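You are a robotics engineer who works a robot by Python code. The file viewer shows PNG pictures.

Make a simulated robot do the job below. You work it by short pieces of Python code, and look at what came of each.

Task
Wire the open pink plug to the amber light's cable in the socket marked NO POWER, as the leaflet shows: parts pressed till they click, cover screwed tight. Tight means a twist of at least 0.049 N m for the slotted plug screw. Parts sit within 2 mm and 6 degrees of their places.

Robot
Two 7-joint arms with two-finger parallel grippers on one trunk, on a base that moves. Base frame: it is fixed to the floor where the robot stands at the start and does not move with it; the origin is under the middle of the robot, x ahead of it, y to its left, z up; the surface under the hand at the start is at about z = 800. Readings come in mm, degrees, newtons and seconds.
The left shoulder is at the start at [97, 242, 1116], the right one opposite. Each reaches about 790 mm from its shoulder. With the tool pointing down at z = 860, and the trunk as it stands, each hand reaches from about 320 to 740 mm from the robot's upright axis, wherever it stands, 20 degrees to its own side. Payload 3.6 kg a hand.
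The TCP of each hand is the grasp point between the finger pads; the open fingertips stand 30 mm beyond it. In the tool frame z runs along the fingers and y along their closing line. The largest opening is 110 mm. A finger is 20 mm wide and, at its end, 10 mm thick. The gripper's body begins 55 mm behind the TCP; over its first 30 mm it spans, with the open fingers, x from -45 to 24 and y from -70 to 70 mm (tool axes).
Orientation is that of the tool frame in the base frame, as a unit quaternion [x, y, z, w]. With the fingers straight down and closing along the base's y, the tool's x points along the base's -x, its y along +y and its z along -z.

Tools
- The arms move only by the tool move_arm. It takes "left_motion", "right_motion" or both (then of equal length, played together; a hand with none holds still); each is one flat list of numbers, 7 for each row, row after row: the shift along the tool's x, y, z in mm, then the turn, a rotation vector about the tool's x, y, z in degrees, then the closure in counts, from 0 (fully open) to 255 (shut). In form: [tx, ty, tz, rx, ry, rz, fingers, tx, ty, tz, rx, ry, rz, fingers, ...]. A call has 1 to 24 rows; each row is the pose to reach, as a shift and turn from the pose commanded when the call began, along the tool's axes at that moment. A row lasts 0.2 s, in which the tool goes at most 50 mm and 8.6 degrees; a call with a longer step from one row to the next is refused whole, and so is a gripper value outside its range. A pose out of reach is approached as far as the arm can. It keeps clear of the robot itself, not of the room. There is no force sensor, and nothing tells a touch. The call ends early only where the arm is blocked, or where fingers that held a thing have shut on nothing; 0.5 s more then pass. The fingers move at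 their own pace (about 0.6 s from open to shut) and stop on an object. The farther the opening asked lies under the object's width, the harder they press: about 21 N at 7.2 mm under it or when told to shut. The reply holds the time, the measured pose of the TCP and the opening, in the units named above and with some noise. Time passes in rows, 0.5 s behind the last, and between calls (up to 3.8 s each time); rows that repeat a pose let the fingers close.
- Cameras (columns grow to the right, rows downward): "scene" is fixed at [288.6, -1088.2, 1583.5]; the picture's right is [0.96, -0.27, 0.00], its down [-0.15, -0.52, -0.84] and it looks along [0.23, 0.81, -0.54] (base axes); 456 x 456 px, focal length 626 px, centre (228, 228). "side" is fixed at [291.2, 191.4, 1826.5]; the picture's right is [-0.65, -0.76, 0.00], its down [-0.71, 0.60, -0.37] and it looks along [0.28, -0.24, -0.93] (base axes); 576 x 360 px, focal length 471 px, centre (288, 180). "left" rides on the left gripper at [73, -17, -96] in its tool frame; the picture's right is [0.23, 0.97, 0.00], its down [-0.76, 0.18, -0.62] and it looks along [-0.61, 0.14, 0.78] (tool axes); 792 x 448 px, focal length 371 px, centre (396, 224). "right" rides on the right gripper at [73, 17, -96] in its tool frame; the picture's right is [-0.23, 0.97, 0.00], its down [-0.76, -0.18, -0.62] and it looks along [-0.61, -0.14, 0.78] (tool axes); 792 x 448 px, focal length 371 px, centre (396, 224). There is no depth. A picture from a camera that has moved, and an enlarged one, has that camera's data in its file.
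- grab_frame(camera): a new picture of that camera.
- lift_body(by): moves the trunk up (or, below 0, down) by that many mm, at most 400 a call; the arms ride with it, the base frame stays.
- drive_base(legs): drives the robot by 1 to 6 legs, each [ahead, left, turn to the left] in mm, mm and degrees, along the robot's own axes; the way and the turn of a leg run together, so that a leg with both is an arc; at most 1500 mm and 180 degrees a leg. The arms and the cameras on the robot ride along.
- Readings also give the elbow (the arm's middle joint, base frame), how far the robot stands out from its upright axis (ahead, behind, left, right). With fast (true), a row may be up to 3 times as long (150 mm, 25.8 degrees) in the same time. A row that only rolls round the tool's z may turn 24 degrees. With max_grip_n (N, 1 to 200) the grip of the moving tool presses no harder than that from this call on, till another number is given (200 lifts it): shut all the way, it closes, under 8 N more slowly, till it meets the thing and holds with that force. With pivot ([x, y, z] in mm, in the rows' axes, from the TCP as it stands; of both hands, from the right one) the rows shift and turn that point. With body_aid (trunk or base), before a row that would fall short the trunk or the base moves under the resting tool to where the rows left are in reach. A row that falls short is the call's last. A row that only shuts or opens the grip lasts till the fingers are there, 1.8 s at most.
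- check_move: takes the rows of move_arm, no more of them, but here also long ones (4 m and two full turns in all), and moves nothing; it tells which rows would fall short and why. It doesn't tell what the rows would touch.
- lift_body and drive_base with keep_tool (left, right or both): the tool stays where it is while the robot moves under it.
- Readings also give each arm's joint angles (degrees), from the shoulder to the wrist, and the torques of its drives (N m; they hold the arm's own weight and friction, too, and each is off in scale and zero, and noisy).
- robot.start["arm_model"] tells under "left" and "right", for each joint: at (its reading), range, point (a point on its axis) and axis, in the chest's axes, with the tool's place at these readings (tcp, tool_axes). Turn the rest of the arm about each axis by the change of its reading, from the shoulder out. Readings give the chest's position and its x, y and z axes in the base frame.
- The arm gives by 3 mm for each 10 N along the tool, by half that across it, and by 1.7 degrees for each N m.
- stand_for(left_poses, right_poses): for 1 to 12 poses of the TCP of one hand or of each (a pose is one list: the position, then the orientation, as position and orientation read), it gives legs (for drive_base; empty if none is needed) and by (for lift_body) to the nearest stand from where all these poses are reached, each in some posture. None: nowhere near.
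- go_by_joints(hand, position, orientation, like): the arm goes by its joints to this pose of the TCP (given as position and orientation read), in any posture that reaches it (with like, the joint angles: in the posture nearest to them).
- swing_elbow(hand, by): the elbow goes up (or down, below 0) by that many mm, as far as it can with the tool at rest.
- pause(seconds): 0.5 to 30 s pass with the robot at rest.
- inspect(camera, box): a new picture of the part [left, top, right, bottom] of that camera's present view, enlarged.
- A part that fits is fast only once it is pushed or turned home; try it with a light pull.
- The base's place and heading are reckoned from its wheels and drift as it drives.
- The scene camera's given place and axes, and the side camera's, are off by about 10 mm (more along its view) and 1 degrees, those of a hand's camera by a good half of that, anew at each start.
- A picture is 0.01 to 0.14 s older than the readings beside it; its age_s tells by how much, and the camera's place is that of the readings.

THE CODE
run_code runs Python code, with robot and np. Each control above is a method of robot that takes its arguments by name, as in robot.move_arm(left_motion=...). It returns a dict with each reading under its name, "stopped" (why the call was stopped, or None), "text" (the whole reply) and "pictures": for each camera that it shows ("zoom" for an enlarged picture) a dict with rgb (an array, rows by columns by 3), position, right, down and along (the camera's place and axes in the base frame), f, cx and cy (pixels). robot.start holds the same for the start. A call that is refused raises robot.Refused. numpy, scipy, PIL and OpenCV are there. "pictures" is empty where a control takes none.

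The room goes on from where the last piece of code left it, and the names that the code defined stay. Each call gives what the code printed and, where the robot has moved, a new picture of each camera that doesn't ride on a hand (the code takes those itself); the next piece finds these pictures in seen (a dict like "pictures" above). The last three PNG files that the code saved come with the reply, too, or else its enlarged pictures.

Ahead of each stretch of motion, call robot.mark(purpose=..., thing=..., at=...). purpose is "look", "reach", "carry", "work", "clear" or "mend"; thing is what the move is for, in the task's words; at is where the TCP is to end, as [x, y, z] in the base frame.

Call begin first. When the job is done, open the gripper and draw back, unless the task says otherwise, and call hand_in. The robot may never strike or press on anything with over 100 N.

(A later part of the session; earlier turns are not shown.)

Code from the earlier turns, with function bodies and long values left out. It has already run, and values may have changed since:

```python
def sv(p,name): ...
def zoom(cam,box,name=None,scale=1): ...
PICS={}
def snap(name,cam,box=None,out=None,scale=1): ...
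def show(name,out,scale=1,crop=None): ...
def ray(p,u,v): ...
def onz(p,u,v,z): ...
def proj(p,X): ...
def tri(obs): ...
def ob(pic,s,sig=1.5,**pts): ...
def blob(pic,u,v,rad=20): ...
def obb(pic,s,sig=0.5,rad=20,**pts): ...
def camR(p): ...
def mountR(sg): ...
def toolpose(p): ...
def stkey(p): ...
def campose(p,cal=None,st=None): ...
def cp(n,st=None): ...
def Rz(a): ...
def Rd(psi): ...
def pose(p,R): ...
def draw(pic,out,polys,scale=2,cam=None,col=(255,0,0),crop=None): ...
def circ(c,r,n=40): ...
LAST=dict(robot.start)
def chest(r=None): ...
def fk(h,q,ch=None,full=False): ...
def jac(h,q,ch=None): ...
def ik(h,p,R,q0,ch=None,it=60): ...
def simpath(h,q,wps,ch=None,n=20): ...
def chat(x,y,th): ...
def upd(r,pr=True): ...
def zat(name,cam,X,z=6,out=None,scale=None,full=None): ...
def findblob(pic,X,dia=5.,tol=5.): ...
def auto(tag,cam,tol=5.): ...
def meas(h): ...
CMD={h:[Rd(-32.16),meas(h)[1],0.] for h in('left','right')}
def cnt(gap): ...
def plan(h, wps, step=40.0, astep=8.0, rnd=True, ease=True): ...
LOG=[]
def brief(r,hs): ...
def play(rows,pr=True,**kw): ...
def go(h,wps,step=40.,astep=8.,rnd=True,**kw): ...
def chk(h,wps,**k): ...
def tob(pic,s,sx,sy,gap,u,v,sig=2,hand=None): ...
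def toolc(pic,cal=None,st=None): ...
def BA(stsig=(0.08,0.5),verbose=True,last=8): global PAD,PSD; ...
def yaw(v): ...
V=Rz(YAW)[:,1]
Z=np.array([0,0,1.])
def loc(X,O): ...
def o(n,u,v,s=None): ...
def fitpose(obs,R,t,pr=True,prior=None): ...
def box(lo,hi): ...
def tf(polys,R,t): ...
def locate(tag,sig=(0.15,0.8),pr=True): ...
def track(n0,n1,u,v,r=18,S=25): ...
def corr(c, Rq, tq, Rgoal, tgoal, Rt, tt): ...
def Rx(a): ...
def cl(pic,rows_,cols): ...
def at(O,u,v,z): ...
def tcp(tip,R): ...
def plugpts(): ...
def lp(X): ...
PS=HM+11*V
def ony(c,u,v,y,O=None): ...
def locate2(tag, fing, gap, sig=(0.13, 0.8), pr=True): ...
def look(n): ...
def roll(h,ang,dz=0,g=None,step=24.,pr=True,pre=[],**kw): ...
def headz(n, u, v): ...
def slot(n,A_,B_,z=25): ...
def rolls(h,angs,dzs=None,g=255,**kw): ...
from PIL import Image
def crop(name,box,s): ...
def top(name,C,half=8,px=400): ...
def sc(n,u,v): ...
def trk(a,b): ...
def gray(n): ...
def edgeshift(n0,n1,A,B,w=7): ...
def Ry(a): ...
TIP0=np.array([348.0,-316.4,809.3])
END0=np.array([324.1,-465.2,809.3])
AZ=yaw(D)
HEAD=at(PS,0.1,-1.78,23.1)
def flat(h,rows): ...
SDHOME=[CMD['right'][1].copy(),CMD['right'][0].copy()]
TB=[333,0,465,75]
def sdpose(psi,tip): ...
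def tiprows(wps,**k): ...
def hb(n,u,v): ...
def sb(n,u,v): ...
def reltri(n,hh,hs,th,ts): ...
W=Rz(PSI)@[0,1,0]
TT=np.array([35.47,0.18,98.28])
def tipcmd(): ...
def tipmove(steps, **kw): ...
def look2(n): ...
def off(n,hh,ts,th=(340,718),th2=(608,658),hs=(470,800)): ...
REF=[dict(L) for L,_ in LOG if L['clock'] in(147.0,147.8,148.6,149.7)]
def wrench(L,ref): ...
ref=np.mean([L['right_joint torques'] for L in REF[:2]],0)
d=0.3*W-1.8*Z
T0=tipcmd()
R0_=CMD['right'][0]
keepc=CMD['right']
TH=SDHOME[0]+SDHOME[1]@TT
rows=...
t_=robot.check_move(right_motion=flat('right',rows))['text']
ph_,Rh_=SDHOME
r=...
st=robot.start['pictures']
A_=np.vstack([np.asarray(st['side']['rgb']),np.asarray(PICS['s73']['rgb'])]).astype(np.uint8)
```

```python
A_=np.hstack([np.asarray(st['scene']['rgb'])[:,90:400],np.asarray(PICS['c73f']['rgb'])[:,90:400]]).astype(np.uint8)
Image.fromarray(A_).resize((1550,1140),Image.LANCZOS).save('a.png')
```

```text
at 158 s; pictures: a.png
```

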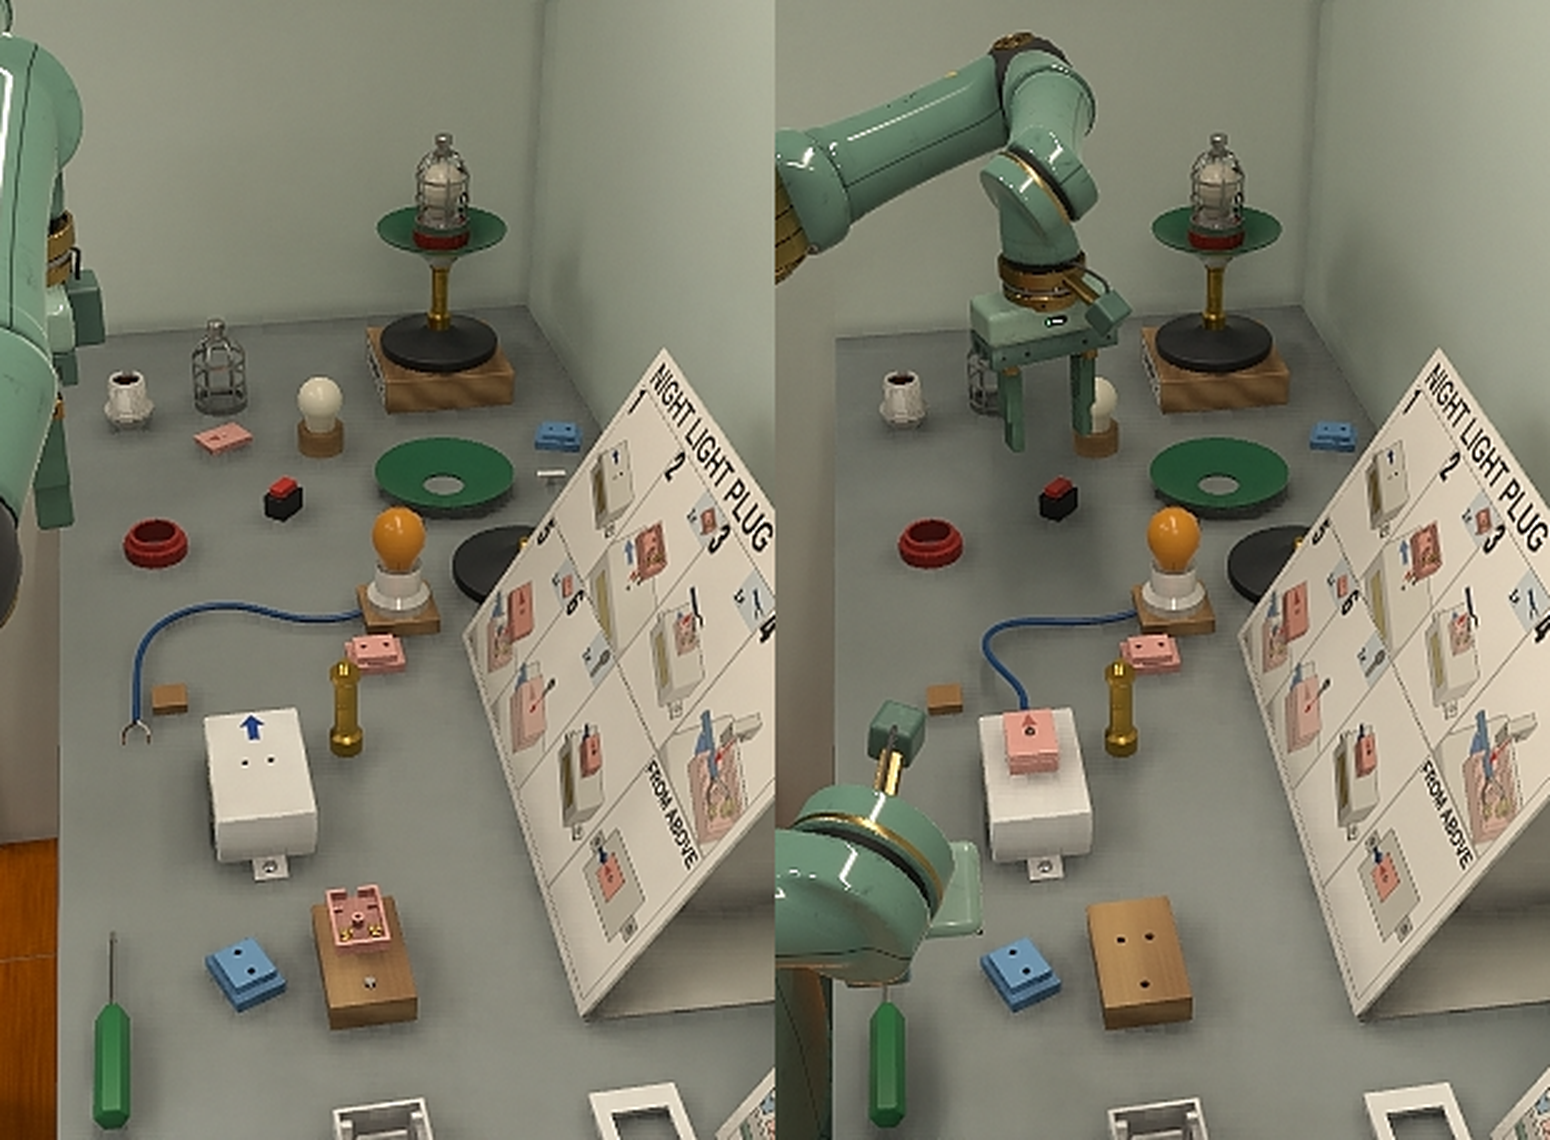

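Request:
hand_in()

```text
Handed in.
```

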